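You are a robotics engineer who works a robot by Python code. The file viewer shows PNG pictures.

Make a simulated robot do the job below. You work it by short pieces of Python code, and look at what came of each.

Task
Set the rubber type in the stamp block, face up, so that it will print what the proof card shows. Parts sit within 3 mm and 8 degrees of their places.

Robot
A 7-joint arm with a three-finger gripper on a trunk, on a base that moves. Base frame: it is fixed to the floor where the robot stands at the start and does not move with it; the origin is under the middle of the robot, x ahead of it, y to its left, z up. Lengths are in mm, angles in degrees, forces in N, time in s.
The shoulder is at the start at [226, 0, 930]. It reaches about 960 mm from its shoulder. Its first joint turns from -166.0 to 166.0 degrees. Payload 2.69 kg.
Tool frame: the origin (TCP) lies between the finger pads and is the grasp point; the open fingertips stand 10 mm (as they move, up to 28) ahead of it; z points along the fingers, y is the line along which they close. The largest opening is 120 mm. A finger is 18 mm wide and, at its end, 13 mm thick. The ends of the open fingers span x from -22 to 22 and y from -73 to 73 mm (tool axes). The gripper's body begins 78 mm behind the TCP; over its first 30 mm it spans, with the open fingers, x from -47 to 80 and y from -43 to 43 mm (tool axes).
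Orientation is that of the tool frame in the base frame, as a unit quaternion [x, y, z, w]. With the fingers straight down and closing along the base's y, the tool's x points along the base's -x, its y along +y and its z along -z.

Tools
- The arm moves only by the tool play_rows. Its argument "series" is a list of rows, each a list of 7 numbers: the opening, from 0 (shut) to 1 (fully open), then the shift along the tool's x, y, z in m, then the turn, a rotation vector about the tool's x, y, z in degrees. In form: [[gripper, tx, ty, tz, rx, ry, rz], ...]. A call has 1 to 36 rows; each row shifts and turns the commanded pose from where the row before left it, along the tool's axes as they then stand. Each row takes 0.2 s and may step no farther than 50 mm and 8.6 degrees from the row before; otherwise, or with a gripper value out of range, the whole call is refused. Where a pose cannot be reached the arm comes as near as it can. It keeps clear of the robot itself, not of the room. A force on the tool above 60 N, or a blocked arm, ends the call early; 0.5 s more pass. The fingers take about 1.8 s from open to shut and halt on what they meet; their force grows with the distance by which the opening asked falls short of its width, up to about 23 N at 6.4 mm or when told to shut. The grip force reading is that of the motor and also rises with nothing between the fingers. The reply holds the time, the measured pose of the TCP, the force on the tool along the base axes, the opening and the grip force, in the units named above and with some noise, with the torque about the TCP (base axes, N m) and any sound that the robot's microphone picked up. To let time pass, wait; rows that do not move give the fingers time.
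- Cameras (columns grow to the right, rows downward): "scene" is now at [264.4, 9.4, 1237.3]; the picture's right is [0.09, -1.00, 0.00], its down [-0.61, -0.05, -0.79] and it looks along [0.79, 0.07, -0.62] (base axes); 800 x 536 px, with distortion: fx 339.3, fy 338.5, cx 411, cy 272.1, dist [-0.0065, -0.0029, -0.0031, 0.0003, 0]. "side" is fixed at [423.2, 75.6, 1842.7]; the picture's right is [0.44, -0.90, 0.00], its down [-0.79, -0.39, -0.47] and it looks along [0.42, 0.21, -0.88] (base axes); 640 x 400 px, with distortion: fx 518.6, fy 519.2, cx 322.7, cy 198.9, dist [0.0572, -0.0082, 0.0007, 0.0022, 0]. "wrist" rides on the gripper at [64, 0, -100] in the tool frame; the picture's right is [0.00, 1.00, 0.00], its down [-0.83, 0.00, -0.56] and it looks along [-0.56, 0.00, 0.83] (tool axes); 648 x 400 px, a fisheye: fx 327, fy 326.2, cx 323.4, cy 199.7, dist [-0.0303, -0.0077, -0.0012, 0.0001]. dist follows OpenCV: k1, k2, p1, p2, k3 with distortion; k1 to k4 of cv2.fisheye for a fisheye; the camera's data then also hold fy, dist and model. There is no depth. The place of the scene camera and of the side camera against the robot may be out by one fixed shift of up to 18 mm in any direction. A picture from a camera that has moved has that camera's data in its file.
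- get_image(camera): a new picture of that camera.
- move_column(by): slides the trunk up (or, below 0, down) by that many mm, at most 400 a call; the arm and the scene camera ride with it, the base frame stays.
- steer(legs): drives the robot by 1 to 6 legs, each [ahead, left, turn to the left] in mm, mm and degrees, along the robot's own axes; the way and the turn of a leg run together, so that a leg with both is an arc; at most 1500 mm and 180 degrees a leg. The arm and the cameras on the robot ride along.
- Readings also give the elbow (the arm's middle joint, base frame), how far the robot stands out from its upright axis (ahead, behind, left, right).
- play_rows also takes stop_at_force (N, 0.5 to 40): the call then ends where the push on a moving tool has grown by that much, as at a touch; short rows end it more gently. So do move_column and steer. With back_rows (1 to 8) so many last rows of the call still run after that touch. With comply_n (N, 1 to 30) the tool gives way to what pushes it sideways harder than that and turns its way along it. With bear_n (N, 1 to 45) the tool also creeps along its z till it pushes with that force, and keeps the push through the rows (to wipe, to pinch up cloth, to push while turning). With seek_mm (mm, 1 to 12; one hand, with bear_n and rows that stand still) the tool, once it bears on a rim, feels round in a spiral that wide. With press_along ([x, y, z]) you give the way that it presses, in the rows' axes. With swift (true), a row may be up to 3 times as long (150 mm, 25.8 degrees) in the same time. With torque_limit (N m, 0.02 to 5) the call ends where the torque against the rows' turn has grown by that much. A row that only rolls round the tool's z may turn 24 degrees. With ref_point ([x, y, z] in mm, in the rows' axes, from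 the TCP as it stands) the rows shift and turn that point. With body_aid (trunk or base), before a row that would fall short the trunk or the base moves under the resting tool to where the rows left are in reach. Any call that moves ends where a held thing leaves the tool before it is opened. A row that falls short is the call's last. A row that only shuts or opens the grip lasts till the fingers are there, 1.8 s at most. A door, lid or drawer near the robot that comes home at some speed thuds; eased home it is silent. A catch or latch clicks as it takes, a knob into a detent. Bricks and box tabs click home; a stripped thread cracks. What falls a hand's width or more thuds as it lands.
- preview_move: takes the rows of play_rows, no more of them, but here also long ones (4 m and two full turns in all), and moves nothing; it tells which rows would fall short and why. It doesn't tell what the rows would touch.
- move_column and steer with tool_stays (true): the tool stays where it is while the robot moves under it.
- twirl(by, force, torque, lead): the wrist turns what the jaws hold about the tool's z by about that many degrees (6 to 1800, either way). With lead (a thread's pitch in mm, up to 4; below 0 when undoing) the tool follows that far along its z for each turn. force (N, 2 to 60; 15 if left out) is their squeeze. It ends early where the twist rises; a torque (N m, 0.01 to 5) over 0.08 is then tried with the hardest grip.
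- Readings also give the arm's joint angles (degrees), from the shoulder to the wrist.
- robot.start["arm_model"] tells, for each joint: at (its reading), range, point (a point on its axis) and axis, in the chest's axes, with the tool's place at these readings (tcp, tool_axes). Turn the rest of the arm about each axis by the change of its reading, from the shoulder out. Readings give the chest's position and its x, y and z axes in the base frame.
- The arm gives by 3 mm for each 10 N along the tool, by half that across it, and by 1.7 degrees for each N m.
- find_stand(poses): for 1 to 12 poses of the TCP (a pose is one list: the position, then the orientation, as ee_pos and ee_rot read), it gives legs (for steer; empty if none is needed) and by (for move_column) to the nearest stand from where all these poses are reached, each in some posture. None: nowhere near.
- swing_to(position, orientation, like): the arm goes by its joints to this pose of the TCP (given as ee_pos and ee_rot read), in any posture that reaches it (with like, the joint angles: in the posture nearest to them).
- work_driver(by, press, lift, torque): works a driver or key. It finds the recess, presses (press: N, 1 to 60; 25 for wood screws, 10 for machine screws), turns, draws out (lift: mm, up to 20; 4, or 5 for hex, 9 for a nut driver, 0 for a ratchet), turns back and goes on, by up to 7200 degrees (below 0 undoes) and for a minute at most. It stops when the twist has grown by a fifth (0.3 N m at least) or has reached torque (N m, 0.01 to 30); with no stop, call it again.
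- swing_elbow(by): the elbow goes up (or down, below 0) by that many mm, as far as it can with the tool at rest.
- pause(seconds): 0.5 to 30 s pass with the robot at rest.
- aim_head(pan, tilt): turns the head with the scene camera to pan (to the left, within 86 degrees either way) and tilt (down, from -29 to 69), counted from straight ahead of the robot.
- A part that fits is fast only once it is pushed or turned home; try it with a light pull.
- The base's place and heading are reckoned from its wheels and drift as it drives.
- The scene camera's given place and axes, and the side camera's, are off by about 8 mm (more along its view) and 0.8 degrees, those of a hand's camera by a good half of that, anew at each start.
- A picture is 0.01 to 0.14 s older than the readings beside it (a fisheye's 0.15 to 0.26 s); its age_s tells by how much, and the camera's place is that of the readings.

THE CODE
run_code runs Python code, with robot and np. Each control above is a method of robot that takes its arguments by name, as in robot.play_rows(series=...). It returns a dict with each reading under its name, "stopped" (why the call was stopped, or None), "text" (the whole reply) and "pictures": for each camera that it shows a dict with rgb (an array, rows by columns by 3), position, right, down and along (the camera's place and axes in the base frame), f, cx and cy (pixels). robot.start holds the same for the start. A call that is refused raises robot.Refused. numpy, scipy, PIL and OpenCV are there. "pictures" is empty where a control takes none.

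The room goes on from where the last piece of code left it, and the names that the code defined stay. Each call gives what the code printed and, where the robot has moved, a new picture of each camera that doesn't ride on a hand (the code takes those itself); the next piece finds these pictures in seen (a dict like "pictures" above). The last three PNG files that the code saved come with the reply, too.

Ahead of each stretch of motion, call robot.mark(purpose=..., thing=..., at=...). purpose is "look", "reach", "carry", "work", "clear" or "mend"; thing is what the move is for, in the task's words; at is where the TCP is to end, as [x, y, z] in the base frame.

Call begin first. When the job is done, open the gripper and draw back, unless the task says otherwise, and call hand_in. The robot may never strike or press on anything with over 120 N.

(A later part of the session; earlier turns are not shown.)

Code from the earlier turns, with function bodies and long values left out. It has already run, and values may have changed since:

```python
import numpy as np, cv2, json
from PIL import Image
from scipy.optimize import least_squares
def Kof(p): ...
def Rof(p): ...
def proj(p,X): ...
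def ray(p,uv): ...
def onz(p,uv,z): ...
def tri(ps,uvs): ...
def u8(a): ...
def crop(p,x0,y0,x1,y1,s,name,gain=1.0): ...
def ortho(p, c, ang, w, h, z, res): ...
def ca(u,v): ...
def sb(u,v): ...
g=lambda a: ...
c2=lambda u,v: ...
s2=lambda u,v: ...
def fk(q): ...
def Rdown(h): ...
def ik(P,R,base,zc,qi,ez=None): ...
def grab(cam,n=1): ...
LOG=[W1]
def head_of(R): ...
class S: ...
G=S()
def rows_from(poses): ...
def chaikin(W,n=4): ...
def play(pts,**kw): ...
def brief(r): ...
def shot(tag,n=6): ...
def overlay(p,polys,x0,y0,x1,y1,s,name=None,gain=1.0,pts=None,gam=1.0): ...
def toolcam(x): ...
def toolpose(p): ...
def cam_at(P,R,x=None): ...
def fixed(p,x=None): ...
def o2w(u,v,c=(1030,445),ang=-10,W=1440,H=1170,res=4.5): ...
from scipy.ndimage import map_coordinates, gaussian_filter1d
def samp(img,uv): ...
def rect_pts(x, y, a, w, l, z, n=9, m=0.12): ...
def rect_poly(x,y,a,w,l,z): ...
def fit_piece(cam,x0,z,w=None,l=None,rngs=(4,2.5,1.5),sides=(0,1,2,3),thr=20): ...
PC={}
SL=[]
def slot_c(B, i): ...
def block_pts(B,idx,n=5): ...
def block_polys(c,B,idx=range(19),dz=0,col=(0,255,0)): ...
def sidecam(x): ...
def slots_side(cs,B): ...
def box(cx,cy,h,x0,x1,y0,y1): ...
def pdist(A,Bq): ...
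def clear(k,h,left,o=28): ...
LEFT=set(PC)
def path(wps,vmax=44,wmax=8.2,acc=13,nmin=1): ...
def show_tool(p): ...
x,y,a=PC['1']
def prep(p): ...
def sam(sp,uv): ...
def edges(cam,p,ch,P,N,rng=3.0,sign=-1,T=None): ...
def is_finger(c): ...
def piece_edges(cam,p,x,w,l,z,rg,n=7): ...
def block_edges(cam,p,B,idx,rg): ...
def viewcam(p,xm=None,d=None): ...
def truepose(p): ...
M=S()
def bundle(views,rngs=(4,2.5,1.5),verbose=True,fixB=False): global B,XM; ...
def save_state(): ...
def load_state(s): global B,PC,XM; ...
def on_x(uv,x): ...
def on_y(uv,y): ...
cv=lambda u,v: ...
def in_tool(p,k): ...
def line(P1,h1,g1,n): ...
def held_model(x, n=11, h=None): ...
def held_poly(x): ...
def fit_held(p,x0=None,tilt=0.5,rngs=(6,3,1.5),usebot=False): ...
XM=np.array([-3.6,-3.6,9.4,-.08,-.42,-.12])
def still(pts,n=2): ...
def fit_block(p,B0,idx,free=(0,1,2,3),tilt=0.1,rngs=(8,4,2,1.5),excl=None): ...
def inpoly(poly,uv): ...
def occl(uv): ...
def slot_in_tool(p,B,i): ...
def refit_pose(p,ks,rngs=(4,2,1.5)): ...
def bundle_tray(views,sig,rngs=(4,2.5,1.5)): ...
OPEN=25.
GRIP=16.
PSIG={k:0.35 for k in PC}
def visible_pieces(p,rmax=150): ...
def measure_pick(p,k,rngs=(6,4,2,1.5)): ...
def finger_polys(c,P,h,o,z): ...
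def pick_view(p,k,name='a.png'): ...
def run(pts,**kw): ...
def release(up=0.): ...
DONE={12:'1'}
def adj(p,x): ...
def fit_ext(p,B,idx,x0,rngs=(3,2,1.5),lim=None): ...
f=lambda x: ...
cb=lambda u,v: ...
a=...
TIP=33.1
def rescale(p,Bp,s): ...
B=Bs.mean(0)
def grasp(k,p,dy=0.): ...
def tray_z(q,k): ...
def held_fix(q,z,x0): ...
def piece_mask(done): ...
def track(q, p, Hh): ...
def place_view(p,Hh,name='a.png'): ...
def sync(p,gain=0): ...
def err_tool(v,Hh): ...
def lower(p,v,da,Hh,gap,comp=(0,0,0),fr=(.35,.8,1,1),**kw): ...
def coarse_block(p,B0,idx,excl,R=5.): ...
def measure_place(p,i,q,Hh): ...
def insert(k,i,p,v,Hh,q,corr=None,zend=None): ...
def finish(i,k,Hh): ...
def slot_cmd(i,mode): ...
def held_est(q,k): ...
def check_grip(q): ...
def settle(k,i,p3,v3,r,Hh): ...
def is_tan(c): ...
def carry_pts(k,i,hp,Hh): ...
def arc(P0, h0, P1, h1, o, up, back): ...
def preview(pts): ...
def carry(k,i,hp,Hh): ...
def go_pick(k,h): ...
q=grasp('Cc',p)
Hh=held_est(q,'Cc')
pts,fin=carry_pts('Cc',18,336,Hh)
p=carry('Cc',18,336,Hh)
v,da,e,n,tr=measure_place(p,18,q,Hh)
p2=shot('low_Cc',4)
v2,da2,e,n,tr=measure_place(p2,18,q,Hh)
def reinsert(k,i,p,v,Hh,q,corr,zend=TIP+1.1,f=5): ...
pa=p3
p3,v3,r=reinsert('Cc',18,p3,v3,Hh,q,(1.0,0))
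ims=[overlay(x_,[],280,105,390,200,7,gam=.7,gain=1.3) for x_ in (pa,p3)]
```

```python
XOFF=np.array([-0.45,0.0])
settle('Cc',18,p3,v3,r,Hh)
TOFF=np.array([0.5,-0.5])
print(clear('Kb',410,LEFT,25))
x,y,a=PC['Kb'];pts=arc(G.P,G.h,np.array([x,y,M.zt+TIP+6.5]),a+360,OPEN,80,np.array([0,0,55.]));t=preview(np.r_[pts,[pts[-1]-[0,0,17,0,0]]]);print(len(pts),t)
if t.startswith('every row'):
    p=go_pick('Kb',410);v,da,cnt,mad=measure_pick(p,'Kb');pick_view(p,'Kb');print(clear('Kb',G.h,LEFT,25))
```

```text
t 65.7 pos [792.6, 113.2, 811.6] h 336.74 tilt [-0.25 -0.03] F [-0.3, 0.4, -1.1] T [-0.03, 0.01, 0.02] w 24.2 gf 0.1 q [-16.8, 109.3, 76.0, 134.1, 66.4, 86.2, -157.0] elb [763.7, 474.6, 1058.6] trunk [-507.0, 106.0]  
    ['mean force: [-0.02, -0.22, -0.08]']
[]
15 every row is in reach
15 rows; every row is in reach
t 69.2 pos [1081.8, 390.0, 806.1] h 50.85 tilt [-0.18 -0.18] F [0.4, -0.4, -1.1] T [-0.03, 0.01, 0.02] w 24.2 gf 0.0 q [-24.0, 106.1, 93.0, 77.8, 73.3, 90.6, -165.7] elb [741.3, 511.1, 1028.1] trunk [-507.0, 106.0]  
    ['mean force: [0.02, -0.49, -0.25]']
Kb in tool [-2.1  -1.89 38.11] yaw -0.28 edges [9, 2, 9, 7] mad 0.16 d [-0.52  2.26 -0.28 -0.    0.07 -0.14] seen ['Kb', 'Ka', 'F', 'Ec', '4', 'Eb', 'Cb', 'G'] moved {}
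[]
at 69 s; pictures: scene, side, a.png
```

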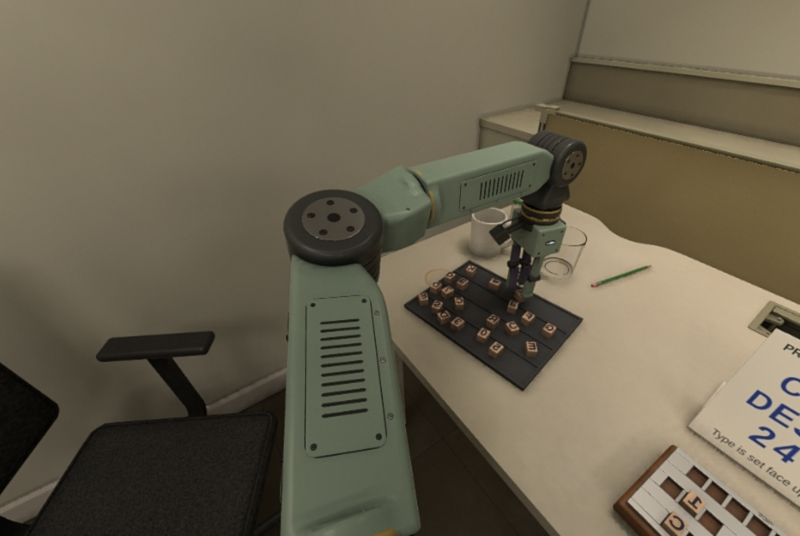

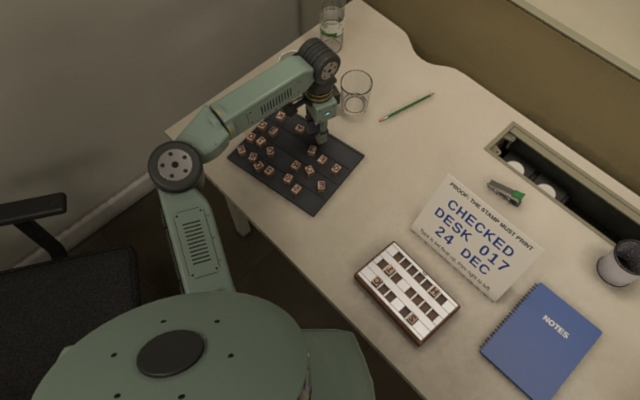

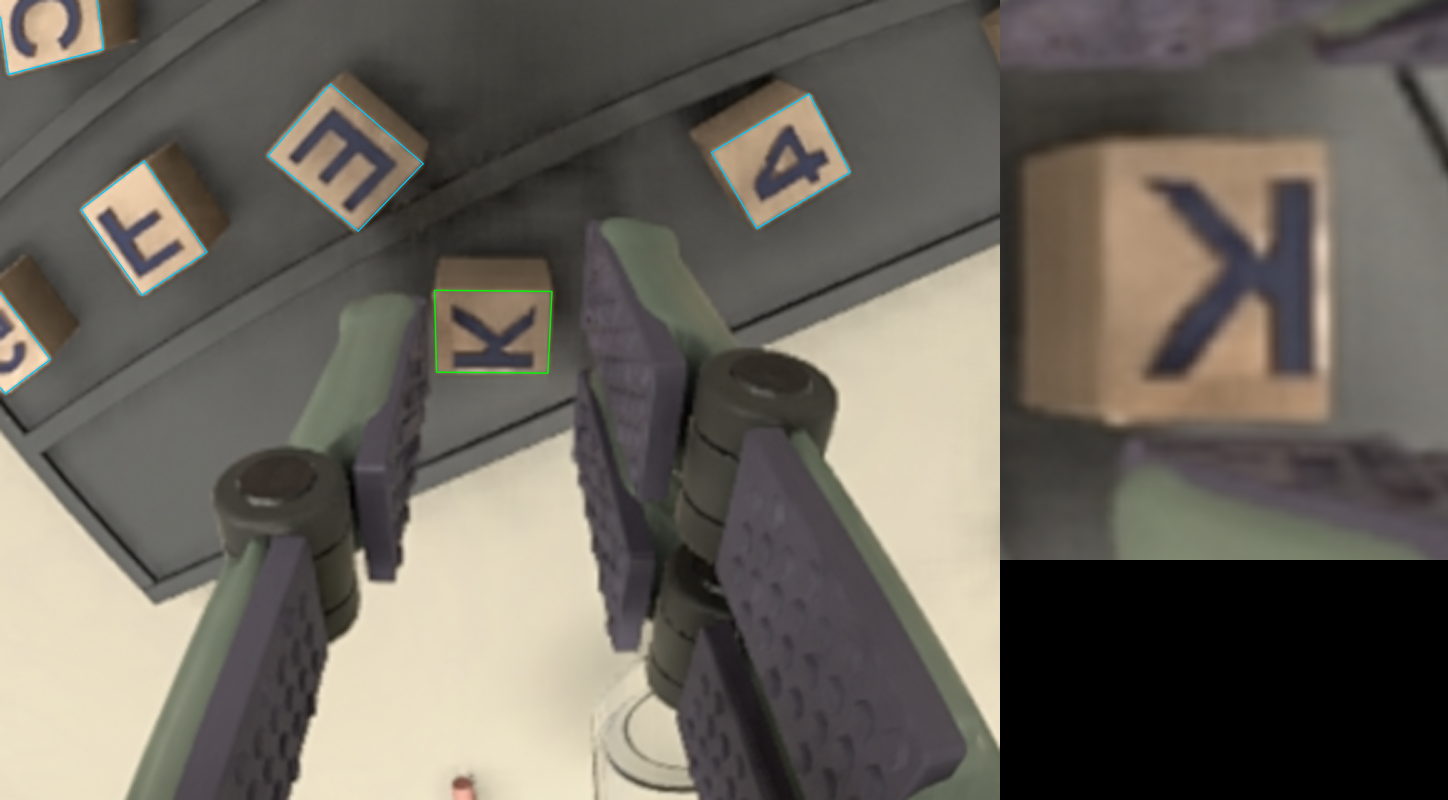

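```python
pK=p
GEO=dict(L=96.,W=57.1,g=10.65)
def bframe(Bp):
    a=np.radians(Bp[3]);return np.array([[np.sin(a),-np.cos(a),0],[np.cos(a),np.sin(a),0]]),np.array(Bp[:3])
def feats(done):
    F=[] # u,w,nu,nw,kind(0 slot edge,1 outline,2 groove),tag ; normal points to the bright metal
    w2,l2=B[6]/2,B[7]/2
    for i,(ri,co,ch) in enumerate(SL):
        u,w=co*B[4],(1-ri)*B[5]
        for t in np.linspace(-.35,.35,5):
            tg=10 if i in done else 0
            F+=[(u+w2,w+t*2*l2,1,0,0,tg),(u-w2,w+t*2*l2,-1,0,0,tg),(u+t*2*w2,w+l2,0,1,0,tg+1),(u+t*2*w2,w-l2,0,-1,0,tg+1)]
    gl=[(1-ri)*B[5]+s*GEO['g'] for ri in range(3) for s in(-1,1)]
    for w in np.arange(-54,54.1,3):
        if min(abs(w-g) for g in gl)>2: F+=[(GEO['L'],w,-1,0,1,2),(-GEO['L'],w,1,0,1,2)]
    for u in np.arange(-92,92.1,4): F+=[(u,GEO['W'],0,-1,1,3),(u,-GEO['W'],0,1,1,3)]
    for ri in range(3):
        us=[co*B[4] for r_,co,ch in SL if r_==ri]
        for u in np.arange(-93,93.1,3):
            if min(abs(u-x) for x in us)>w2+4.5:
                for s in(-1,1):F.append((u,(1-ri)*B[5]+s*GEO['g'],0,s,2,4))
    return np.array(F,float)
def hidden(c,P,done):
    # does the ray from the camera to P pass through a set piece?
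    A,o=bframe(B if c.get('B') is None else c['B']);C=c['position'];m=np.zeros(len(P),bool)
    for z in np.linspace(1.5,10.5,7):
        Q=P+(C-P)*(z/(C[2]-P[:,2]))[:,None];uw=(Q-o)@A.T;mg=min(1.3,z*.25-.5)
        for i in done: m|=(np.abs(uw[:,0]-SL[i][1]*B[4])<8.2+mg)&(np.abs(uw[:,1]-(1-SL[i][0])*B[5])<10.2+mg)
    return m
FB={0:-.2,1:-.2,10:-.2,11:-.2,2:0.,3:0.,4:0.}
def fit_block2(p,B0,done,rngs=(3,2,1.5),use=None,report=False):
    Bp=B0.copy();t=np.zeros(2);F=feats(done);sp=prep(p)
    mk=lambda t:viewcam(p,None,np.r_[0,0,0,t[0],t[1],0])
    def world(b,F):
        A,o=bframe(b);return o+F[:,:2]@A,F[:,2:4]@A
    for rg in rngs:
        c=mk(t);c['B']=Bp;P,N=world(Bp,F);uv=proj(c,P)
        vis=(uv[:,0]>6)&(uv[:,0]<642)&(uv[:,1]>6)&(uv[:,1]<394)&(np.hypot(uv[:,0]-323,uv[:,1]-200)<290)
        vis&=np.linalg.norm(P[:,:2]-c['position'][:2],axis=1)<175
        vis[vis]=~occl(uv[vis]);vis[vis]=~(hidden(c,P[vis],done)|hidden(c,P[vis]+1.0*N[vis],done))
        Fv,P,N,uv=F[vis],P[vis],N[vis],uv[vis]
        e,n,stn,ci,co=edges(c,p,2,P,N,rg,+1)
        metal=(co[:,2]>0.72*co[:,0])&(co.min(1)>45)&~is_finger(co)&~is_finger(ci)
        ok=metal&(stn>6)&(ci[:,0]>1.1*ci[:,2])
        g=Fv[:,4]==2
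        if g.any():
            s=np.arange(-rg-2,rg+2.01,.1);pr=np.log(np.maximum(sam(sp[1],uv[g][:,None]+s[None,:,None]*n[g][:,None]),5));d2=gaussian_filter1d(pr,7,axis=1,order=2)*100
            i=np.argmax(d2[:,20:-20],1)+20;e[g]=uv[g]+s[i][:,None]*n[g];ok[g]=(d2[np.arange(len(i)),i]>.05)&(i>20)&(i<len(s)-21)
        bias=np.array([FB[int(k)] for k in Fv[:,5]]);u=ok if use is None else ok&np.isin(Fv[:,5],use)
        wt=np.where(Fv[:,5]>=10,.6,1.)*np.where(Fv[:,5]==3,.6,1.)
        def res(x):
            b=Bp.copy();b[:4]=x[2:];return np.sum((proj(mk(x[:2]),world(b,Fv)[0])-e)*n,1)+bias
        s=least_squares(lambda x:np.r_[(res(x)*wt)[u]/.25,x[:2]/.1],np.r_[t,Bp[:4]],loss='cauchy',f_scale=max(1,rg-.5));rr=res(s.x);Bp[:4]=s.x[2:];t=s.x[:2]
    p['d']=np.r_[0,0,0,t,0];p['be']=e[u]
    if report: print('   ',{int(k):(int((ok&(Fv[:,5]==k)).sum()),round(float(np.median(rr[ok&(Fv[:,5]==k)])),2),round(float(np.median(np.abs(rr[ok&(Fv[:,5]==k)]))),2)) for k in np.unique(Fv[ok,5])})
    return Bp,t,round(float(np.median(np.abs(rr[u]))),3),[int((u&(np.abs(Fv[:,2])>0)).sum()),int((u&(np.abs(Fv[:,3])>0)).sum())]
T={x['tag']:x for x in LOG}
for tag,i,done in (('hov_2',14,[12]),('low_2',14,[12]),('hov_H',1,[12,14]),('low_H',1,[12,14]),('hov_Cc',18,[12,14,1]),('low_Cc',18,[12,14,1])):
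    pp=T[tag];B0=pp['B'].copy();B0[4:]=B[4:]
    b1,t,e,n=fit_block2(pp,B0,done,use=(0,1),report=True);a1=slot_in_tool(pp,b1,i)[0]
    b2,t,e2,n2=fit_block2(pp,B0,done);a2=slot_in_tool(pp,b2,i)[0]
    b3,t,e3,n3=fit_block2(pp,B0,done,use=(2,3,4));a3=slot_in_tool(pp,b3,i)[0]
    print(tag,a1.round(2),a2.round(2),a3.round(2),e,e2,e3,n,n2,n3)
```

```text
{0: (81, 0.05, 0.19), 1: (68, 0.02, 0.17), 2: (25, -0.69, 0.69), 3: (16, -0.75, 0.75), 4: (34, 0.01, 0.12)}
hov_2 [-2.26  0.   50.44] [-2.6  -0.17 51.23] [-2.57 -0.09 51.11] 0.178 0.164 0.096 [81, 68] [106, 117] [25, 51]
    {0: (78, 0.1, 0.15), 1: (68, 0.1, 0.18), 2: (24, -0.89, 0.89), 3: (15, -0.66, 0.66), 4: (32, 0.06, 0.11)}
low_2 [-0.32  0.88 40.74] [-0.44  0.79 40.99] [-0.58  0.88 41.62] 0.16 0.195 0.115 [78, 68] [103, 115] [25, 49]
    {0: (45, -0.02, 0.18), 1: (46, -0.08, 0.11), 2: (25, -0.53, 0.53), 3: (32, -0.44, 0.45), 4: (40, 0.01, 0.11), 10: (5, 0.22, 0.22), 11: (5, -0.14, 0.14)}
hov_H [ 1.29  1.63 51.77] [ 1.19  1.68 52.07] [ 1.05  1.7  51.86] 0.115 0.15 0.184 [45, 46] [75, 123] [25, 72]
    {0: (43, 0.08, 0.16), 1: (41, -0.1, 0.13), 2: (25, -0.76, 0.76), 3: (29, -0.73, 0.73), 4: (41, 0.02, 0.12), 10: (5, -0.27, 0.27), 11: (5, -0.47, 0.47)}
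low_H [ 0.17  0.   41.62] [-0.22  0.31 42.58] [-0.28  0.31 42.12] 0.143 0.174 0.117 [43, 41] [73, 115] [25, 70]
    {0: (36, -0.04, 0.16), 1: (31, -0.02, 0.09), 2: (23, -0.82, 0.82), 3: (25, -0.47, 0.47), 4: (34, 0.08, 0.12), 10: (3, -0.13, 0.13)}
hov_Cc [-5.45 -1.72 52.18] [-5.96 -1.52 52.64] [-5.94 -1.58 52.6 ] 0.113 0.184 0.11 [36, 31] [61, 90] [25, 59]
    {0: (45, -0.05, 0.15), 1: (37, 0.01, 0.11), 2: (25, -0.84, 0.84), 3: (29, -0.64, 0.64), 4: (34, 0.09, 0.2), 10: (4, -0.03, 0.03)}
low_Cc [-0.05 -0.75 41.09] [-0.55 -0.48 41.69] [-0.56 -0.48 41.8 ] 0.117 0.134 0.079 [45, 37] [74, 98] [25, 63]
at 69 s; pictures: none, as the robot has not moved
```

```python
GEO.update(L=95.68,W=56.83)
for tag,i,done in (('hov_2',14,[12]),('low_2',14,[12]),('hov_H',1,[12,14]),('low_H',1,[12,14]),('hov_Cc',18,[12,14,1]),('low_Cc',18,[12,14,1])):
    pp=T[tag];B0=pp['B'].copy();B0[4:]=B[4:]
    b1,t,e,n=fit_block2(pp,B0,done,use=(0,1));a1=slot_in_tool(pp,b1,i)[0]
    b2,t,e2,n2=fit_block2(pp,B0,done,report=True);a2=slot_in_tool(pp,b2,i)[0]
    b3,t,e3,n3=fit_block2(pp,B0,done,use=(2,3,4));a3=slot_in_tool(pp,b3,i)[0]
    print(tag,a1.round(2),a2.round(2),a3.round(2),e,e2,e3)
def coarse2(p,B0,done,R=5.):
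    p['d']=np.zeros(6);c=viewcam(p);c['B']=B0;F=feats(done);F=F[F[:,4]<2];A,o=bframe(B0);P,N=o+F[:,:2]@A,F[:,2:4]@A;uv=proj(c,P)
    ok=(uv[:,0]>14)&(uv[:,0]<634)&(uv[:,1]>14)&(uv[:,1]<386)&(np.linalg.norm(P[:,:2]-c['position'][:2],axis=1)<170);ok[ok]=~occl(uv[ok]);ok[ok]=~hidden(c,P[ok],done);P,N=P[ok],N[ok]
    img=np.log(cv2.GaussianBlur(p['rgb'][...,2].astype(np.float32),(0,0),.8)+8);best=(-1e9,None)
    for dz in (-1.5,0,1.5):
        for dx in np.arange(-R,R+.1,.7):
            for dy in np.arange(-R,R+.1,.7):
                d=np.array([dx,dy,dz]);a=proj(c,P+d+1.0*N);b=proj(c,P+d-1.0*N)
                sc=np.clip(map_coordinates(img,[a[:,1],a[:,0]],order=1,mode='nearest')-map_coordinates(img,[b[:,1],b[:,0]],order=1,mode='nearest'),-1,.9).mean()
                if sc>best[0]:best=(sc,d)
    Bn=B0.copy();Bn[:3]+=best[1];return Bn,best[0]
B[:3]=[806.8,51.8,776.4]
def measure_place(p,i,q,Hh):
    done=list(DONE);B0,sc=coarse2(p,B,done)
    Bp,t,e,n=fit_block2(p,B0,done);p['B']=Bp
    v,da=slot_in_tool(p,Bp,i);tr=track(q,p,Hh)
    print('block',Bp[:4].round(2),'score %.2f'%sc,'tilt',t.round(2),'mad',e,n,'slot',v.round(2),'yaw %.2f'%da,'slip',tr)
    assert sc>.35 and e<.3 and min(n)>15,'block fit'
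    return v,da,e,n,tr
q=grasp('Kb',pK);check_grip(q);Hh=held_est(q,'Kb');print(Hh.round(2))
p=carry('Kb',10,336,Hh);v,da,e,n,tr=measure_place(p,10,q,Hh);print('err',err_tool(v,Hh));place_view(p,Hh)
```

```text
{0: (81, 0.05, 0.2), 1: (68, 0.02, 0.17), 2: (25, 0.04, 0.08), 3: (17, -0.16, 0.28), 4: (34, 0.01, 0.09)}
hov_2 [-2.26  0.   50.44] [-2.27 -0.08 50.75] [-2.23 -0.06 51.02] 0.178 0.161 0.1
    {0: (78, 0.08, 0.18), 1: (68, 0.07, 0.17), 2: (25, -0.05, 0.15), 3: (15, -0.12, 0.26), 4: (32, 0.05, 0.09)}
low_2 [-0.32  0.88 40.74] [-0.37  0.82 40.85] [-0.24  0.91 40.9 ] 0.16 0.155 0.104
    {0: (45, 0.01, 0.18), 1: (46, -0.05, 0.12), 2: (25, 0.08, 0.16), 3: (32, -0.02, 0.18), 4: (40, 0.01, 0.1), 10: (5, 0.19, 0.19), 11: (5, -0.2, 0.2)}
hov_H [ 1.29  1.63 51.77] [ 1.36  1.6  51.64] [ 1.41  1.6  51.63] 0.115 0.126 0.112
    {0: (43, 0.08, 0.18), 1: (41, -0.12, 0.13), 2: (25, 0.05, 0.16), 3: (29, -0.1, 0.18), 4: (41, 0.01, 0.09), 10: (5, -0.08, 0.08), 11: (5, -0.45, 0.45)}
low_H [ 0.17  0.   41.62] [ 0.09  0.16 41.86] [ 0.06  0.24 41.96] 0.143 0.145 0.1
    {0: (35, -0.04, 0.17), 1: (31, -0.03, 0.06), 2: (25, -0.01, 0.08), 3: (25, 0.0, 0.12), 4: (34, 0.1, 0.1), 10: (3, -0.18, 0.18)}
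hov_Cc [-5.45 -1.72 52.18] [-5.6  -1.62 52.36] [-5.61 -1.62 52.37] 0.113 0.101 0.099
    {0: (45, -0.03, 0.16), 1: (37, 0.0, 0.09), 2: (25, 0.02, 0.17), 3: (30, -0.02, 0.17), 4: (34, 0.01, 0.1), 10: (4, -0.06, 0.06)}
low_Cc [-0.05 -0.75 41.09] [-0.19 -0.6  41.34] [-0.23 -0.52 41.42] 0.117 0.118 0.104
t 71.1 pos [1081.3, 387.9, 791.3] h 50.85 tilt [-0.18 -0.18] F [-0.9, -0.6, -0.5] T [0.01, 0.0, -0.04] w 20.0 gf 13.0 q [-23.9, 105.1, 93.9, 78.6, 74.1, 89.3, -166.4] elb [743.2, 512.4, 1019.8] trunk [-507.0, 106.0]  
    ['mean force: [0.03, -0.12, 0.31]']
held [ 1.2  -0.22 22.1  -0.    0.    0.35] 0.093 [10, 11, 11, 11] [(-0.12, 16), (1.66, 1)]
z by size 22.10 by tray 22.67873201243617 (['Ka', 'F', 'Eb', 'G'], array([-0.06,  2.68,  1.08, -0.02,  0.09, -0.12]), 0.07)
[ 1.05 -0.21 22.39 -0.    0.    0.35]
15 rows; every row is in reach
t 74.6 pos [804.9, 41.3, 828.1] h 337.00 tilt [-0.44  0.26] F [0.7, -0.2, -0.6] T [-0.02, -0.01, -0.01] w 20.0 gf 13.9 q [-3.1, 111.9, 78.5, 124.9, 65.3, 86.6, -161.6] elb [803.5, 403.2, 1069.4] trunk [-507.0, 106.0]  
    ['mean force: [-0.31, 0.11, -0.41]']
block [805.06  50.31 777.15 -23.29] score 0.86 tilt [ 0.04 -0.05] mad 0.246 [73, 136] slot [-2.44 -0.78 51.93] yaw -0.28 slip (array([ 0.08, -0.13, -0.13, -0.91]), 0.95)
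err [-3.03756121 -0.57127186]
at 75 s; pictures: scene, side, a.png
```

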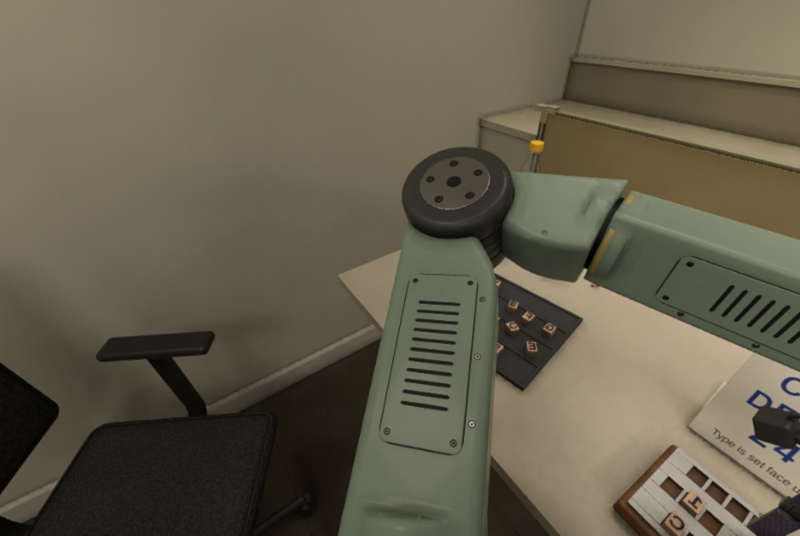

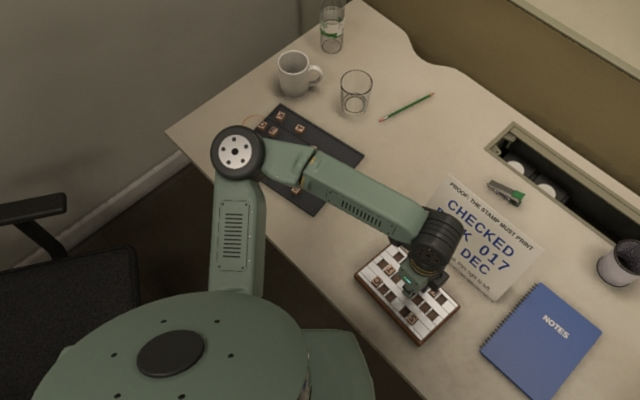

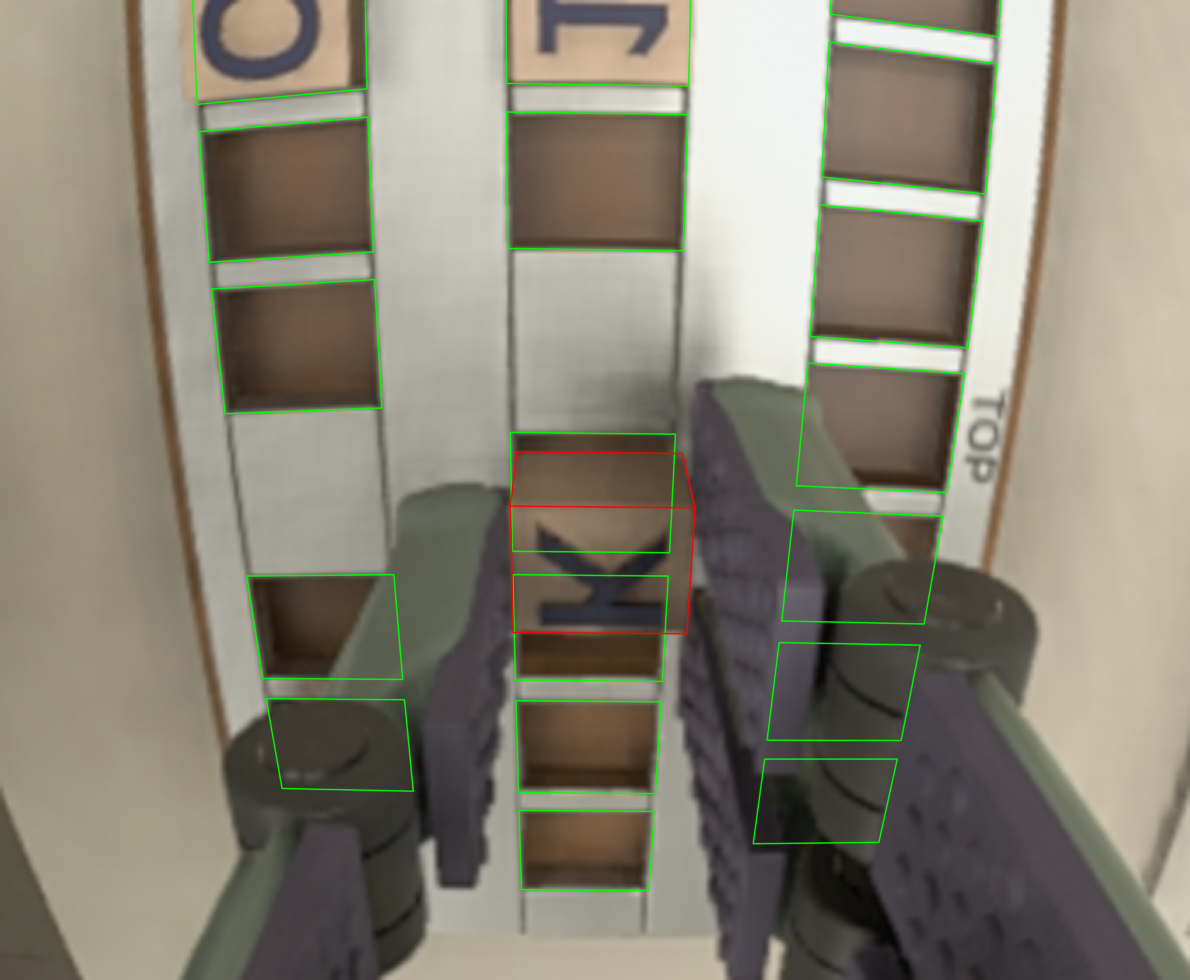

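```python
A_,_=bframe(B);DW=0.25*A_[0]-0.33*A_[1]
def down(k,i,p,v,da,q,Hh):
    big=np.linalg.norm(err_tool(v,Hh))>3.5
    lower(p,v,da,Hh,3,comp=-0.6*DW,fr=(.25,.65,.92,1,1) if big else (.35,.8,1,1))
    p2=shot('low_'+k,4);v2,da2,e,n,tr=measure_place(p2,i,q,Hh);print('err',err_tool(v2,Hh).round(2),'realised',(v-v2).round(2))
    assert abs(tr[0][0])<.8 and abs(tr[0][1])<.8 and tr[1]>.85,'slip'
    return p2,v2
def corr_for(p2,v2,Hh):
    Pt,Rt=truepose(p2);return err_tool(v2,Hh)-(Rt.T@DW)[:2]
p2,v2=down('Kb',10,p,v,da,q,Hh);print(corr_for(p2,v2,Hh))
fit_block2(p2,p2['B'],list(DONE),report=True)
_=overlay(p2,block_polys(viewcam(p2),p2['B'])+[(proj(toolcam(XM),held_poly(Hh)),(255,0,0))],270,95,400,205,8,'a.png',gam=.7)
```

```text
t 75.9 pos [803.6, 39.5, 817.5] h 336.59 tilt [-0.1  -0.06] F [-0.2, 0.6, -0.4] T [0.01, 0.0, -0.01] w 20.0 gf 12.8 q [-2.8, 111.4, 79.7, 125.7, 66.6, 85.4, -162.0] elb [806.1, 398.6, 1063.9] trunk [-507.0, 106.0]  
    ['mean force: [0.18, -0.1, -0.07]']
block [805.32  51.16 777.18 -23.33] score 0.86 tilt [ 0.07 -0.05] mad 0.203 [70, 132] slot [ 0.2  -0.72 41.05] yaw -0.03 slip (array([ 0.04, -0.13, -0.04,  0.  ]), 0.97)
err [-0.39 -0.51] realised [-2.65 -0.06 10.88]
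[-0.14251291 -0.17919707]
    {0: (70, -0.15, 0.21), 1: (62, -0.06, 0.2), 3: (46, 0.24, 0.24), 4: (22, 0.05, 0.08), 11: (2, -0.62, 0.62)}
at 76 s; pictures: scene, side, a.png
```

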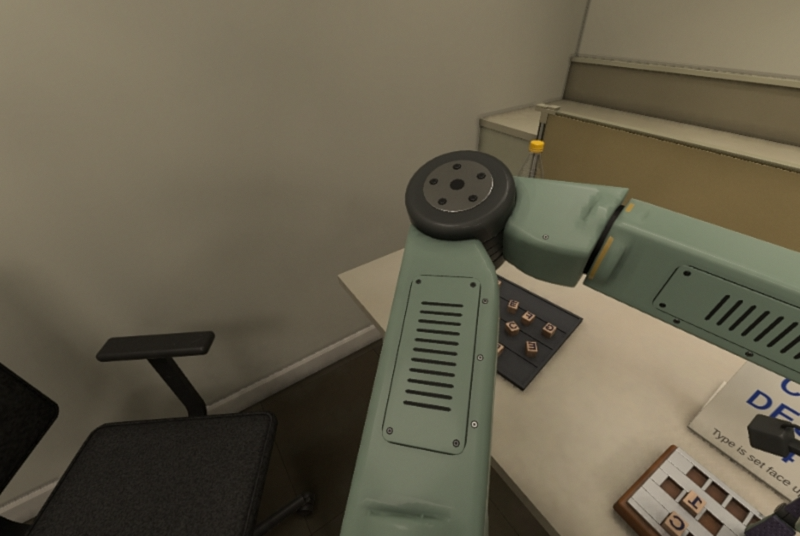

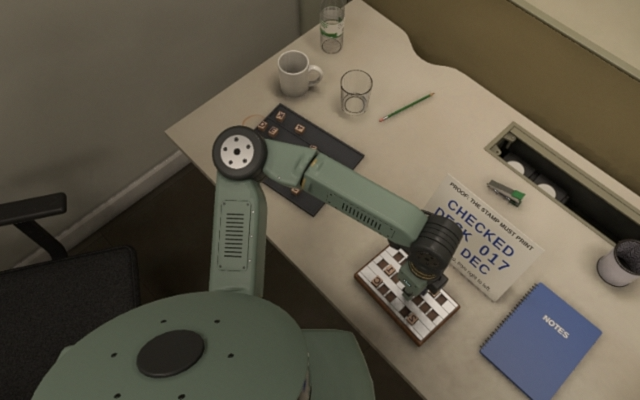

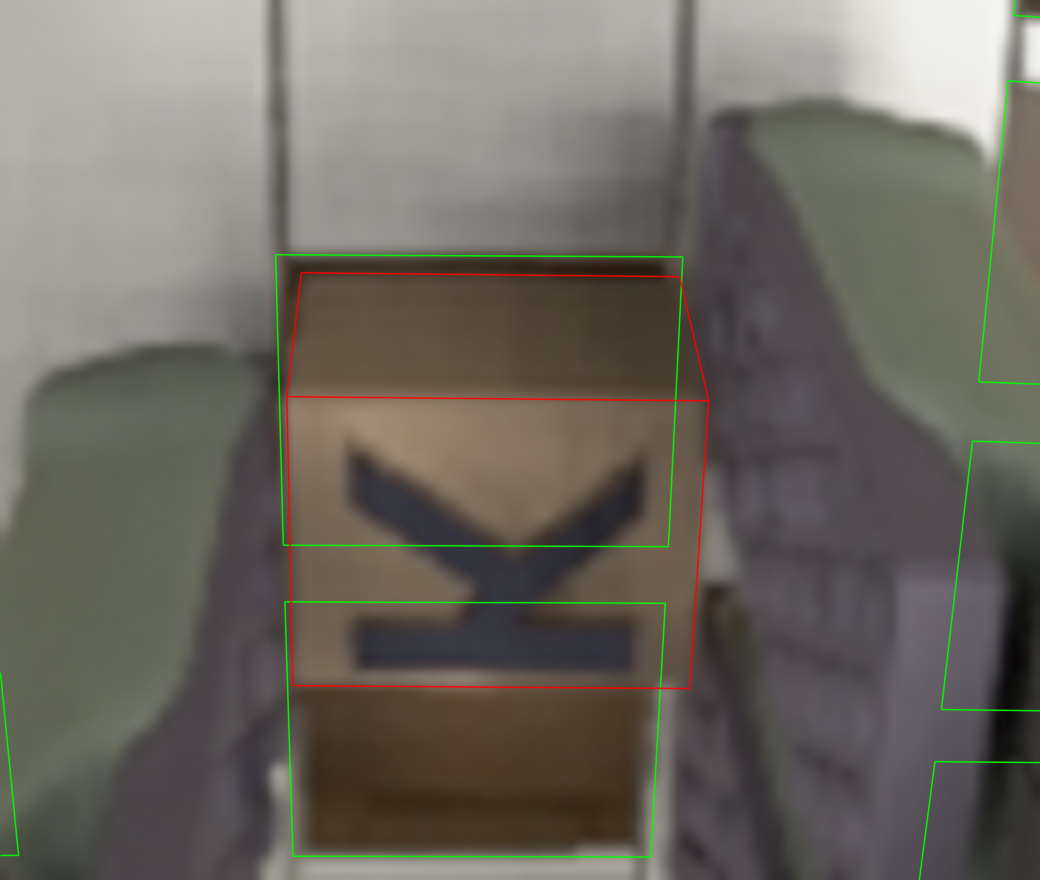

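```python
p3,v3,r=insert('Kb',10,p2,v2,Hh,q,corr=corr_for(p2,v2,Hh),zend=TIP+1.1);place_view(p3,Hh,'b.png')
settle('Kb',10,p3,v3,r,Hh)
TOFF=np.array([0.2,-1.5])
p=go_pick('0',358);v,da,cnt,mad=measure_pick(p,'0');pick_view(p,'0');print(clear('0',G.h,LEFT,25))
```

```text
t 77.5 pos [802.3, 39.9, 810.8] h 336.74 tilt [-0.25 -0.03] F [0.0, -0.2, 0.2] T [0.01, -0.01, -0.03] w 20.0 gf 12.9 q [-2.7, 111.1, 80.7, 126.2, 67.4, 84.7, -162.3] elb [805.9, 401.9, 1065.2] trunk [-507.0, 106.0]  
    ['mean force: [-0.36, 0.14, 0.06]']
block [805.73  50.38 775.98 -23.38] score 0.86 tilt [ 0.24 -0.06] mad 0.239 [65, 127] slot [ 0.42 -0.48 33.77] yaw -0.03 slip (array([ 0.03, -0.07,  0.03, -0.99]), 0.97)
err [-0.18 -0.27] realised [-0.21 -0.24  7.29] cmd [-0.14 -0.18  6.85] depth in slot 4.6
t 78.1 pos [802.4, 39.9, 810.8] h 336.74 tilt [-0.25 -0.03] F [-0.3, 0.7, 0.6] T [-0.05, -0.03, 0.0] w 24.8 gf 0.1 q [-2.7, 111.1, 80.7, 126.2, 67.4, 84.7, -162.3] elb [805.9, 401.9, 1065.2] trunk [-507.0, 106.0]  
    ['mean force: [-0.29, -0.17, -0.12]']
15 rows; every row is in reach
t 81.6 pos [941.2, 405.8, 808.2] h 358.06 tilt [ 0.16 -0.16] F [0.3, -0.1, 0.3] T [-0.01, 0.01, 0.02] w 24.8 gf 0.0 q [-46.0, 100.9, 81.0, 108.7, 76.7, 94.7, -123.6] elb [633.2, 585.6, 1003.4] trunk [-507.0, 106.0]  
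    ['mean force: [0.21, -0.02, -0.08]']
0 in tool [-0.84  1.65 39.35] yaw 1.49 edges [8, 0, 9, 0] mad 0.10 d [-0.95  2.08 -0.47  0.04  0.08  0.17] seen ['0', '4'] moved {'0': [1.6, -0.0, 1.8]}
[(np.float64(3.2), 'R')]
at 82 s; pictures: scene, side, b.png, a.png
```

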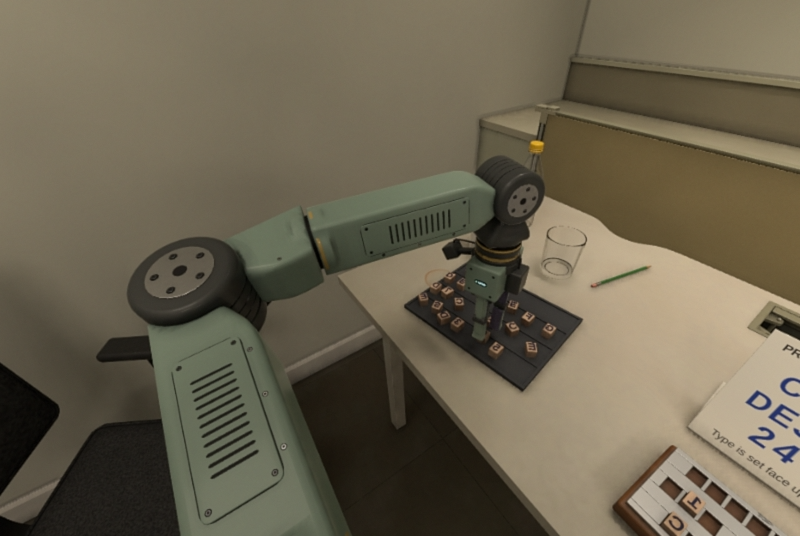

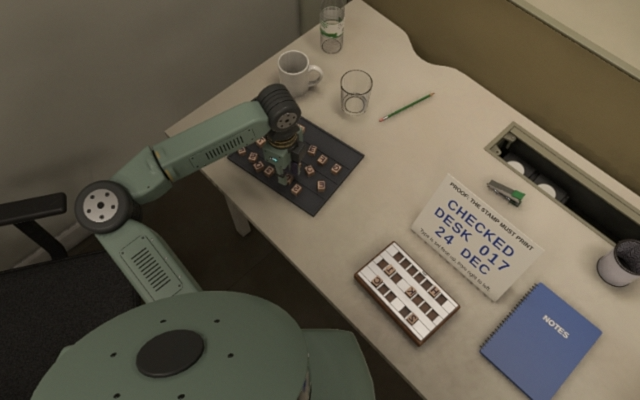

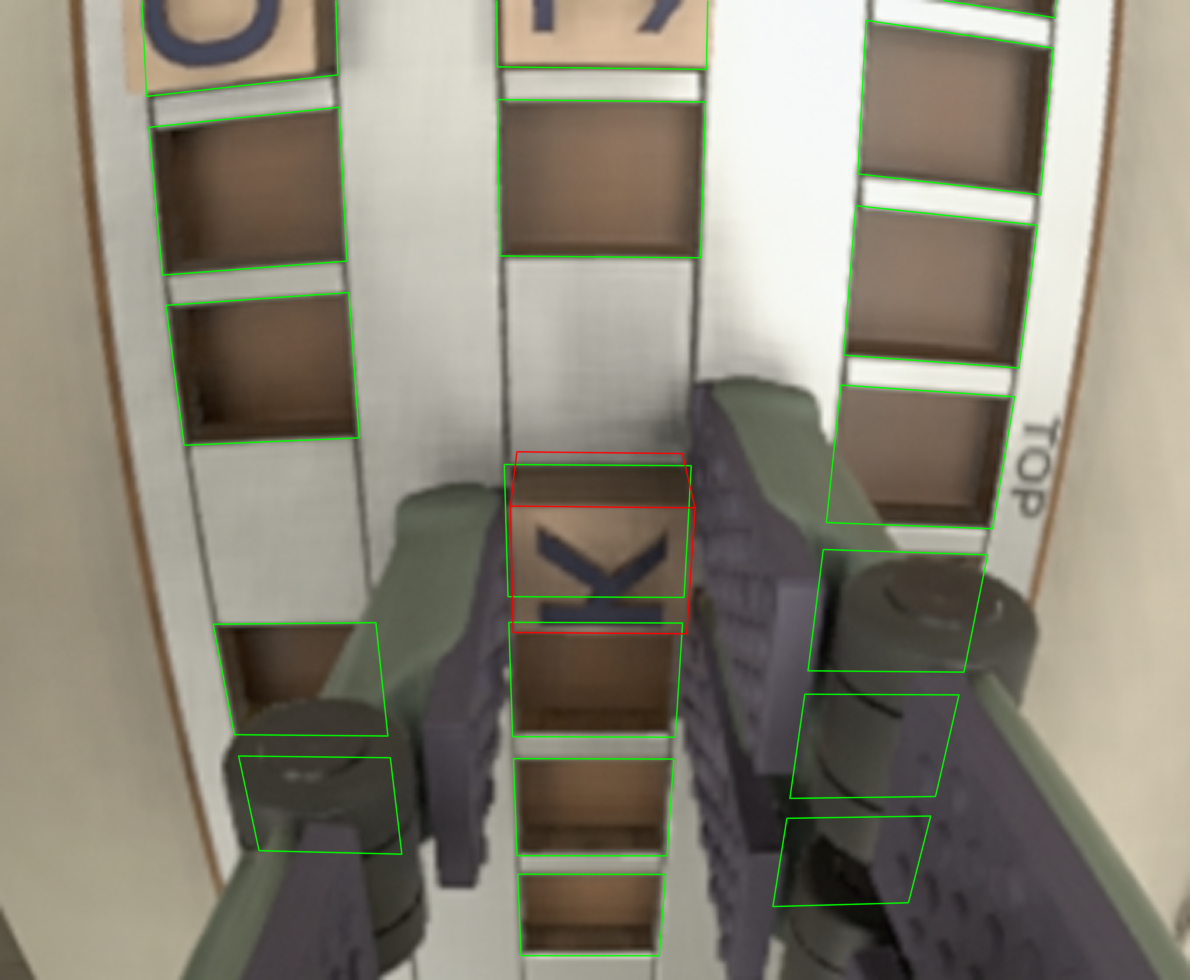

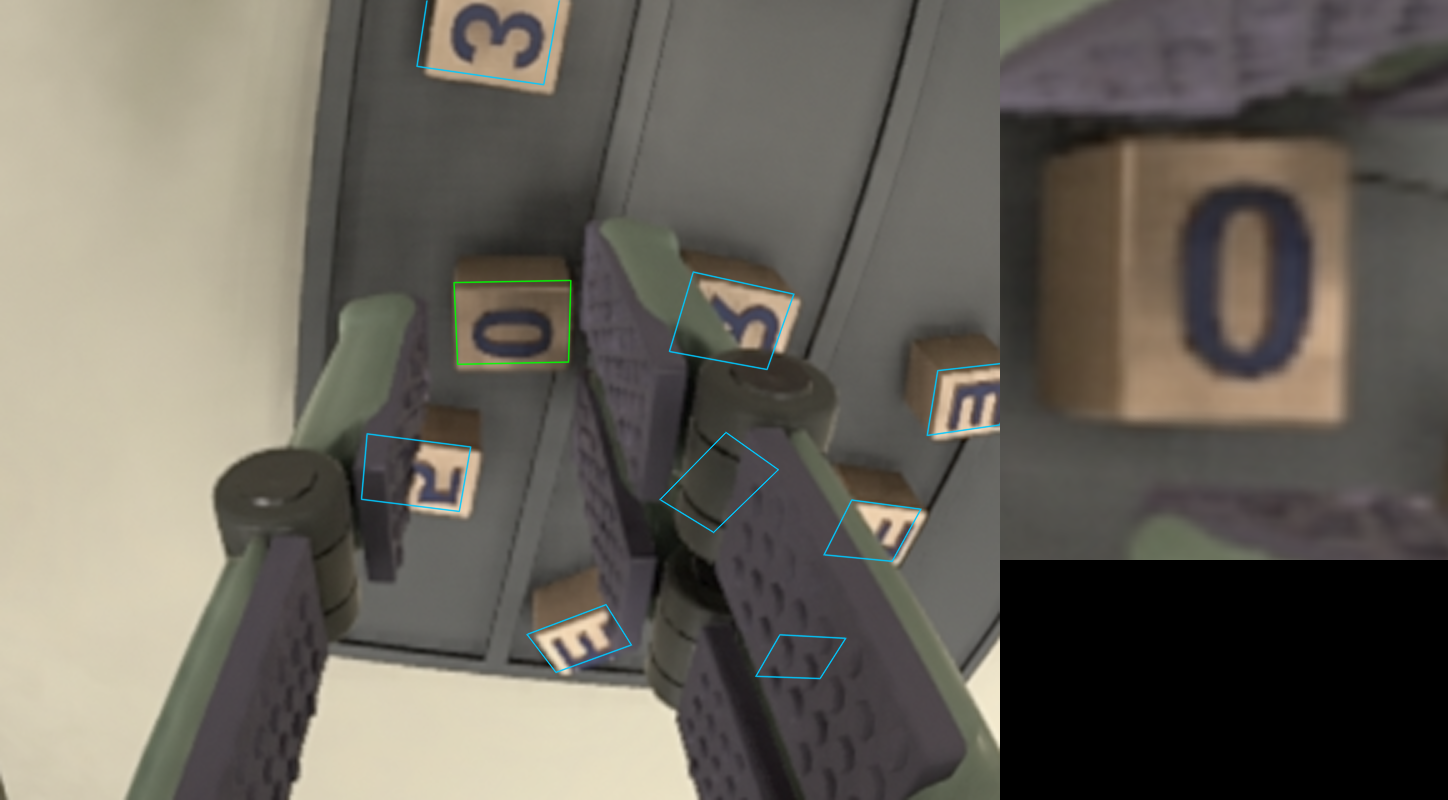

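```python
PC['0']=PC['0']-np.array([1.6,0,1.8])
OCC2=np.array([[335,305],[430,290],[432,420],[400,590],[350,640],[300,800],[300,1000],[0,1000],[120,800],[210,540],[212,470],[290,440]])/2.5+[130,20]
OCC3=np.array([[580,220],[680,220],[735,340],[840,380],[840,450],[1000,740],[1200,1000],[700,1000],[670,720],[610,650],[570,440]])/2.5+[130,20]
def occl_t(uv): return inpoly(OCC2,uv)|inpoly(OCC3,uv)
def coarse_tray(p,ks,R=6.):
    c=viewcam(p,None,np.zeros(6));o=[rect_pts(*PC[j],M.w,M.l,M.zt,5) for j in ks];P=np.concatenate([a[0] for a in o]);N=np.concatenate([a[1] for a in o])
    uv=proj(c,P);ok=(uv[:,0]>12)&(uv[:,0]<636)&(uv[:,1]>12)&(uv[:,1]<388)&~occl_t(uv);P,N=P[ok],N[ok]
    img=np.log(cv2.GaussianBlur(p['rgb'][...,0].astype(np.float32),(0,0),.8)+8);best=(-1e9,None)
    for dz in (-1.2,0,1.2):
        for dx in np.arange(-R,R+.1,.6):
            for dy in np.arange(-R,R+.1,.6):
                d=np.array([dx,dy,dz]);a=proj(c,P-d-.9*N);b=proj(c,P-d+.9*N)
                sc=np.clip(map_coordinates(img,[a[:,1],a[:,0]],order=1,mode='nearest')-map_coordinates(img,[b[:,1],b[:,0]],order=1,mode='nearest'),-1,.8).mean()
                if sc>best[0]:best=(sc,d)
    return np.r_[best[1],0,0,0],best[0]
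def measure_pick(p,k,rngs=(4,3,2,1.5)):
    p['d']=np.zeros(6);ks=[k]+[j for j in visible_pieces(p) if j!=k];d,sc0=coarse_tray(p,ks);X={j:PC[j].copy() for j in ks}
    for it,rg in enumerate(rngs):
        c=viewcam(p,None,d);ob=[]
        for j in ks:
            P,N,sd=rect_pts(*X[j],M.w,M.l,M.zt,9);e,n,stn,ci,co=edges(c,p,0,P,N,rg+(2 if PSIG[j]>1 and it<2 else 0))
            ok=(stn>(4 if j==k else 8))&is_tan(ci*(1.25 if j==k else 1))&(~occl_t(proj(c,P))|(j==k))
            if ok.sum()>(4 if j==k else 9):ob.append((j,e,n,ok,sd))
        js=[o[0] for o in ob];prior=np.concatenate([PC[j] for j in js]);sg=np.concatenate([[max(PSIG[j],1.0 if j==k else 0)]*2+[3*PSIG[j]+(1 if j==k else 0)] for j in js])
        def f(x):
            c=viewcam(p,None,x[:6])
            r=np.concatenate([np.sum((proj(c,rect_pts(*x[6+3*i:9+3*i],M.w,M.l,M.zt,9)[0])-e)*n,1)[ok]+M.bias for i,(j,e,n,ok,sd) in enumerate(ob)])/.25
            sc=max(1,rg-1);r=sc*np.sign(r)*np.sqrt(2*np.log1p(r*r/2/sc**2))
            return np.r_[r*.6,x[:2]/3,x[2]/.8,x[3:6]/.15,(x[6:]-prior)/sg]
        s=least_squares(f,np.r_[d,np.concatenate([X[j] for j in js])],max_nfev=20);d=s.x[:6]
        for i,j in enumerate(js):X[j]=s.x[6+3*i:9+3*i].copy()
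    p['d']=d;assert js[0]==k
    cnt=[int((ob[0][3]&(ob[0][4]==i)).sum()) for i in range(4)];n0=int(ob[0][3].sum())
    moved={j:(X[j]-PC[j]).round(1).tolist() for j in js if np.abs((X[j]-PC[j])/[1,1,3]).max()>.6}
    for j,e,n,ok,sd in ob:
        if j==k or (ok.sum()>20 and PSIG[j]>.5): PC[j]=X[j];PSIG[j]=max(.4,PSIG[j]/2)
    v,da=in_tool(p,k);mad=float(np.median(np.abs(s.fun[:n0]))*.25/.6)
    print(k,'in tool',v.round(2),'yaw %.2f'%da,'edges',cnt,'mad %.2f'%mad,'score %.2f'%sc0,'d',d.round(2),'seen',js,'moved',moved)
    Pt,Rt=truepose(p);p['toff']=(G.P+Rt@v)[:2]-PC[k][:2];print('toff',p['toff'].round(2))
    return v,da,cnt,mad
def tray_z(q,k):
    q['d']=np.zeros(6);ks=[j for j in visible_pieces(q,140) if j!=k and PSIG[j]<.9]
    if len(ks)<2:return None,ks
    q['d'],sc=coarse_tray(q,ks);c=viewcam(q)
    ks=[j for j in ks if piece_edges(c,q,PC[j],M.w,M.l,M.zt,2.5)[2].sum()>12]
    if len(ks)<2:return None,ks
    d,e=refit_pose(q,ks,(2.5,1.5));P,R=truepose(q);return P[2]-M.zt,(ks,d,e)
v,da,cnt,mad=measure_pick(p,'0');pick_view(p,'0');print(clear('0',G.h+da,LEFT,25))
```

```text
0 in tool [-2.03  1.69 39.26] yaw 1.08 edges [9, 9, 9, 9] mad 0.12 score 0.63 d [-2.55  3.51 -0.56 -0.06  0.16 -0.07] seen ['0', '3', 'F', 'R', '4', 'Eb', '5'] moved {}
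toff [ 1.89 -3.84]
[(np.float64(4.7), 'R')]
at 82 s; pictures: a.png
```

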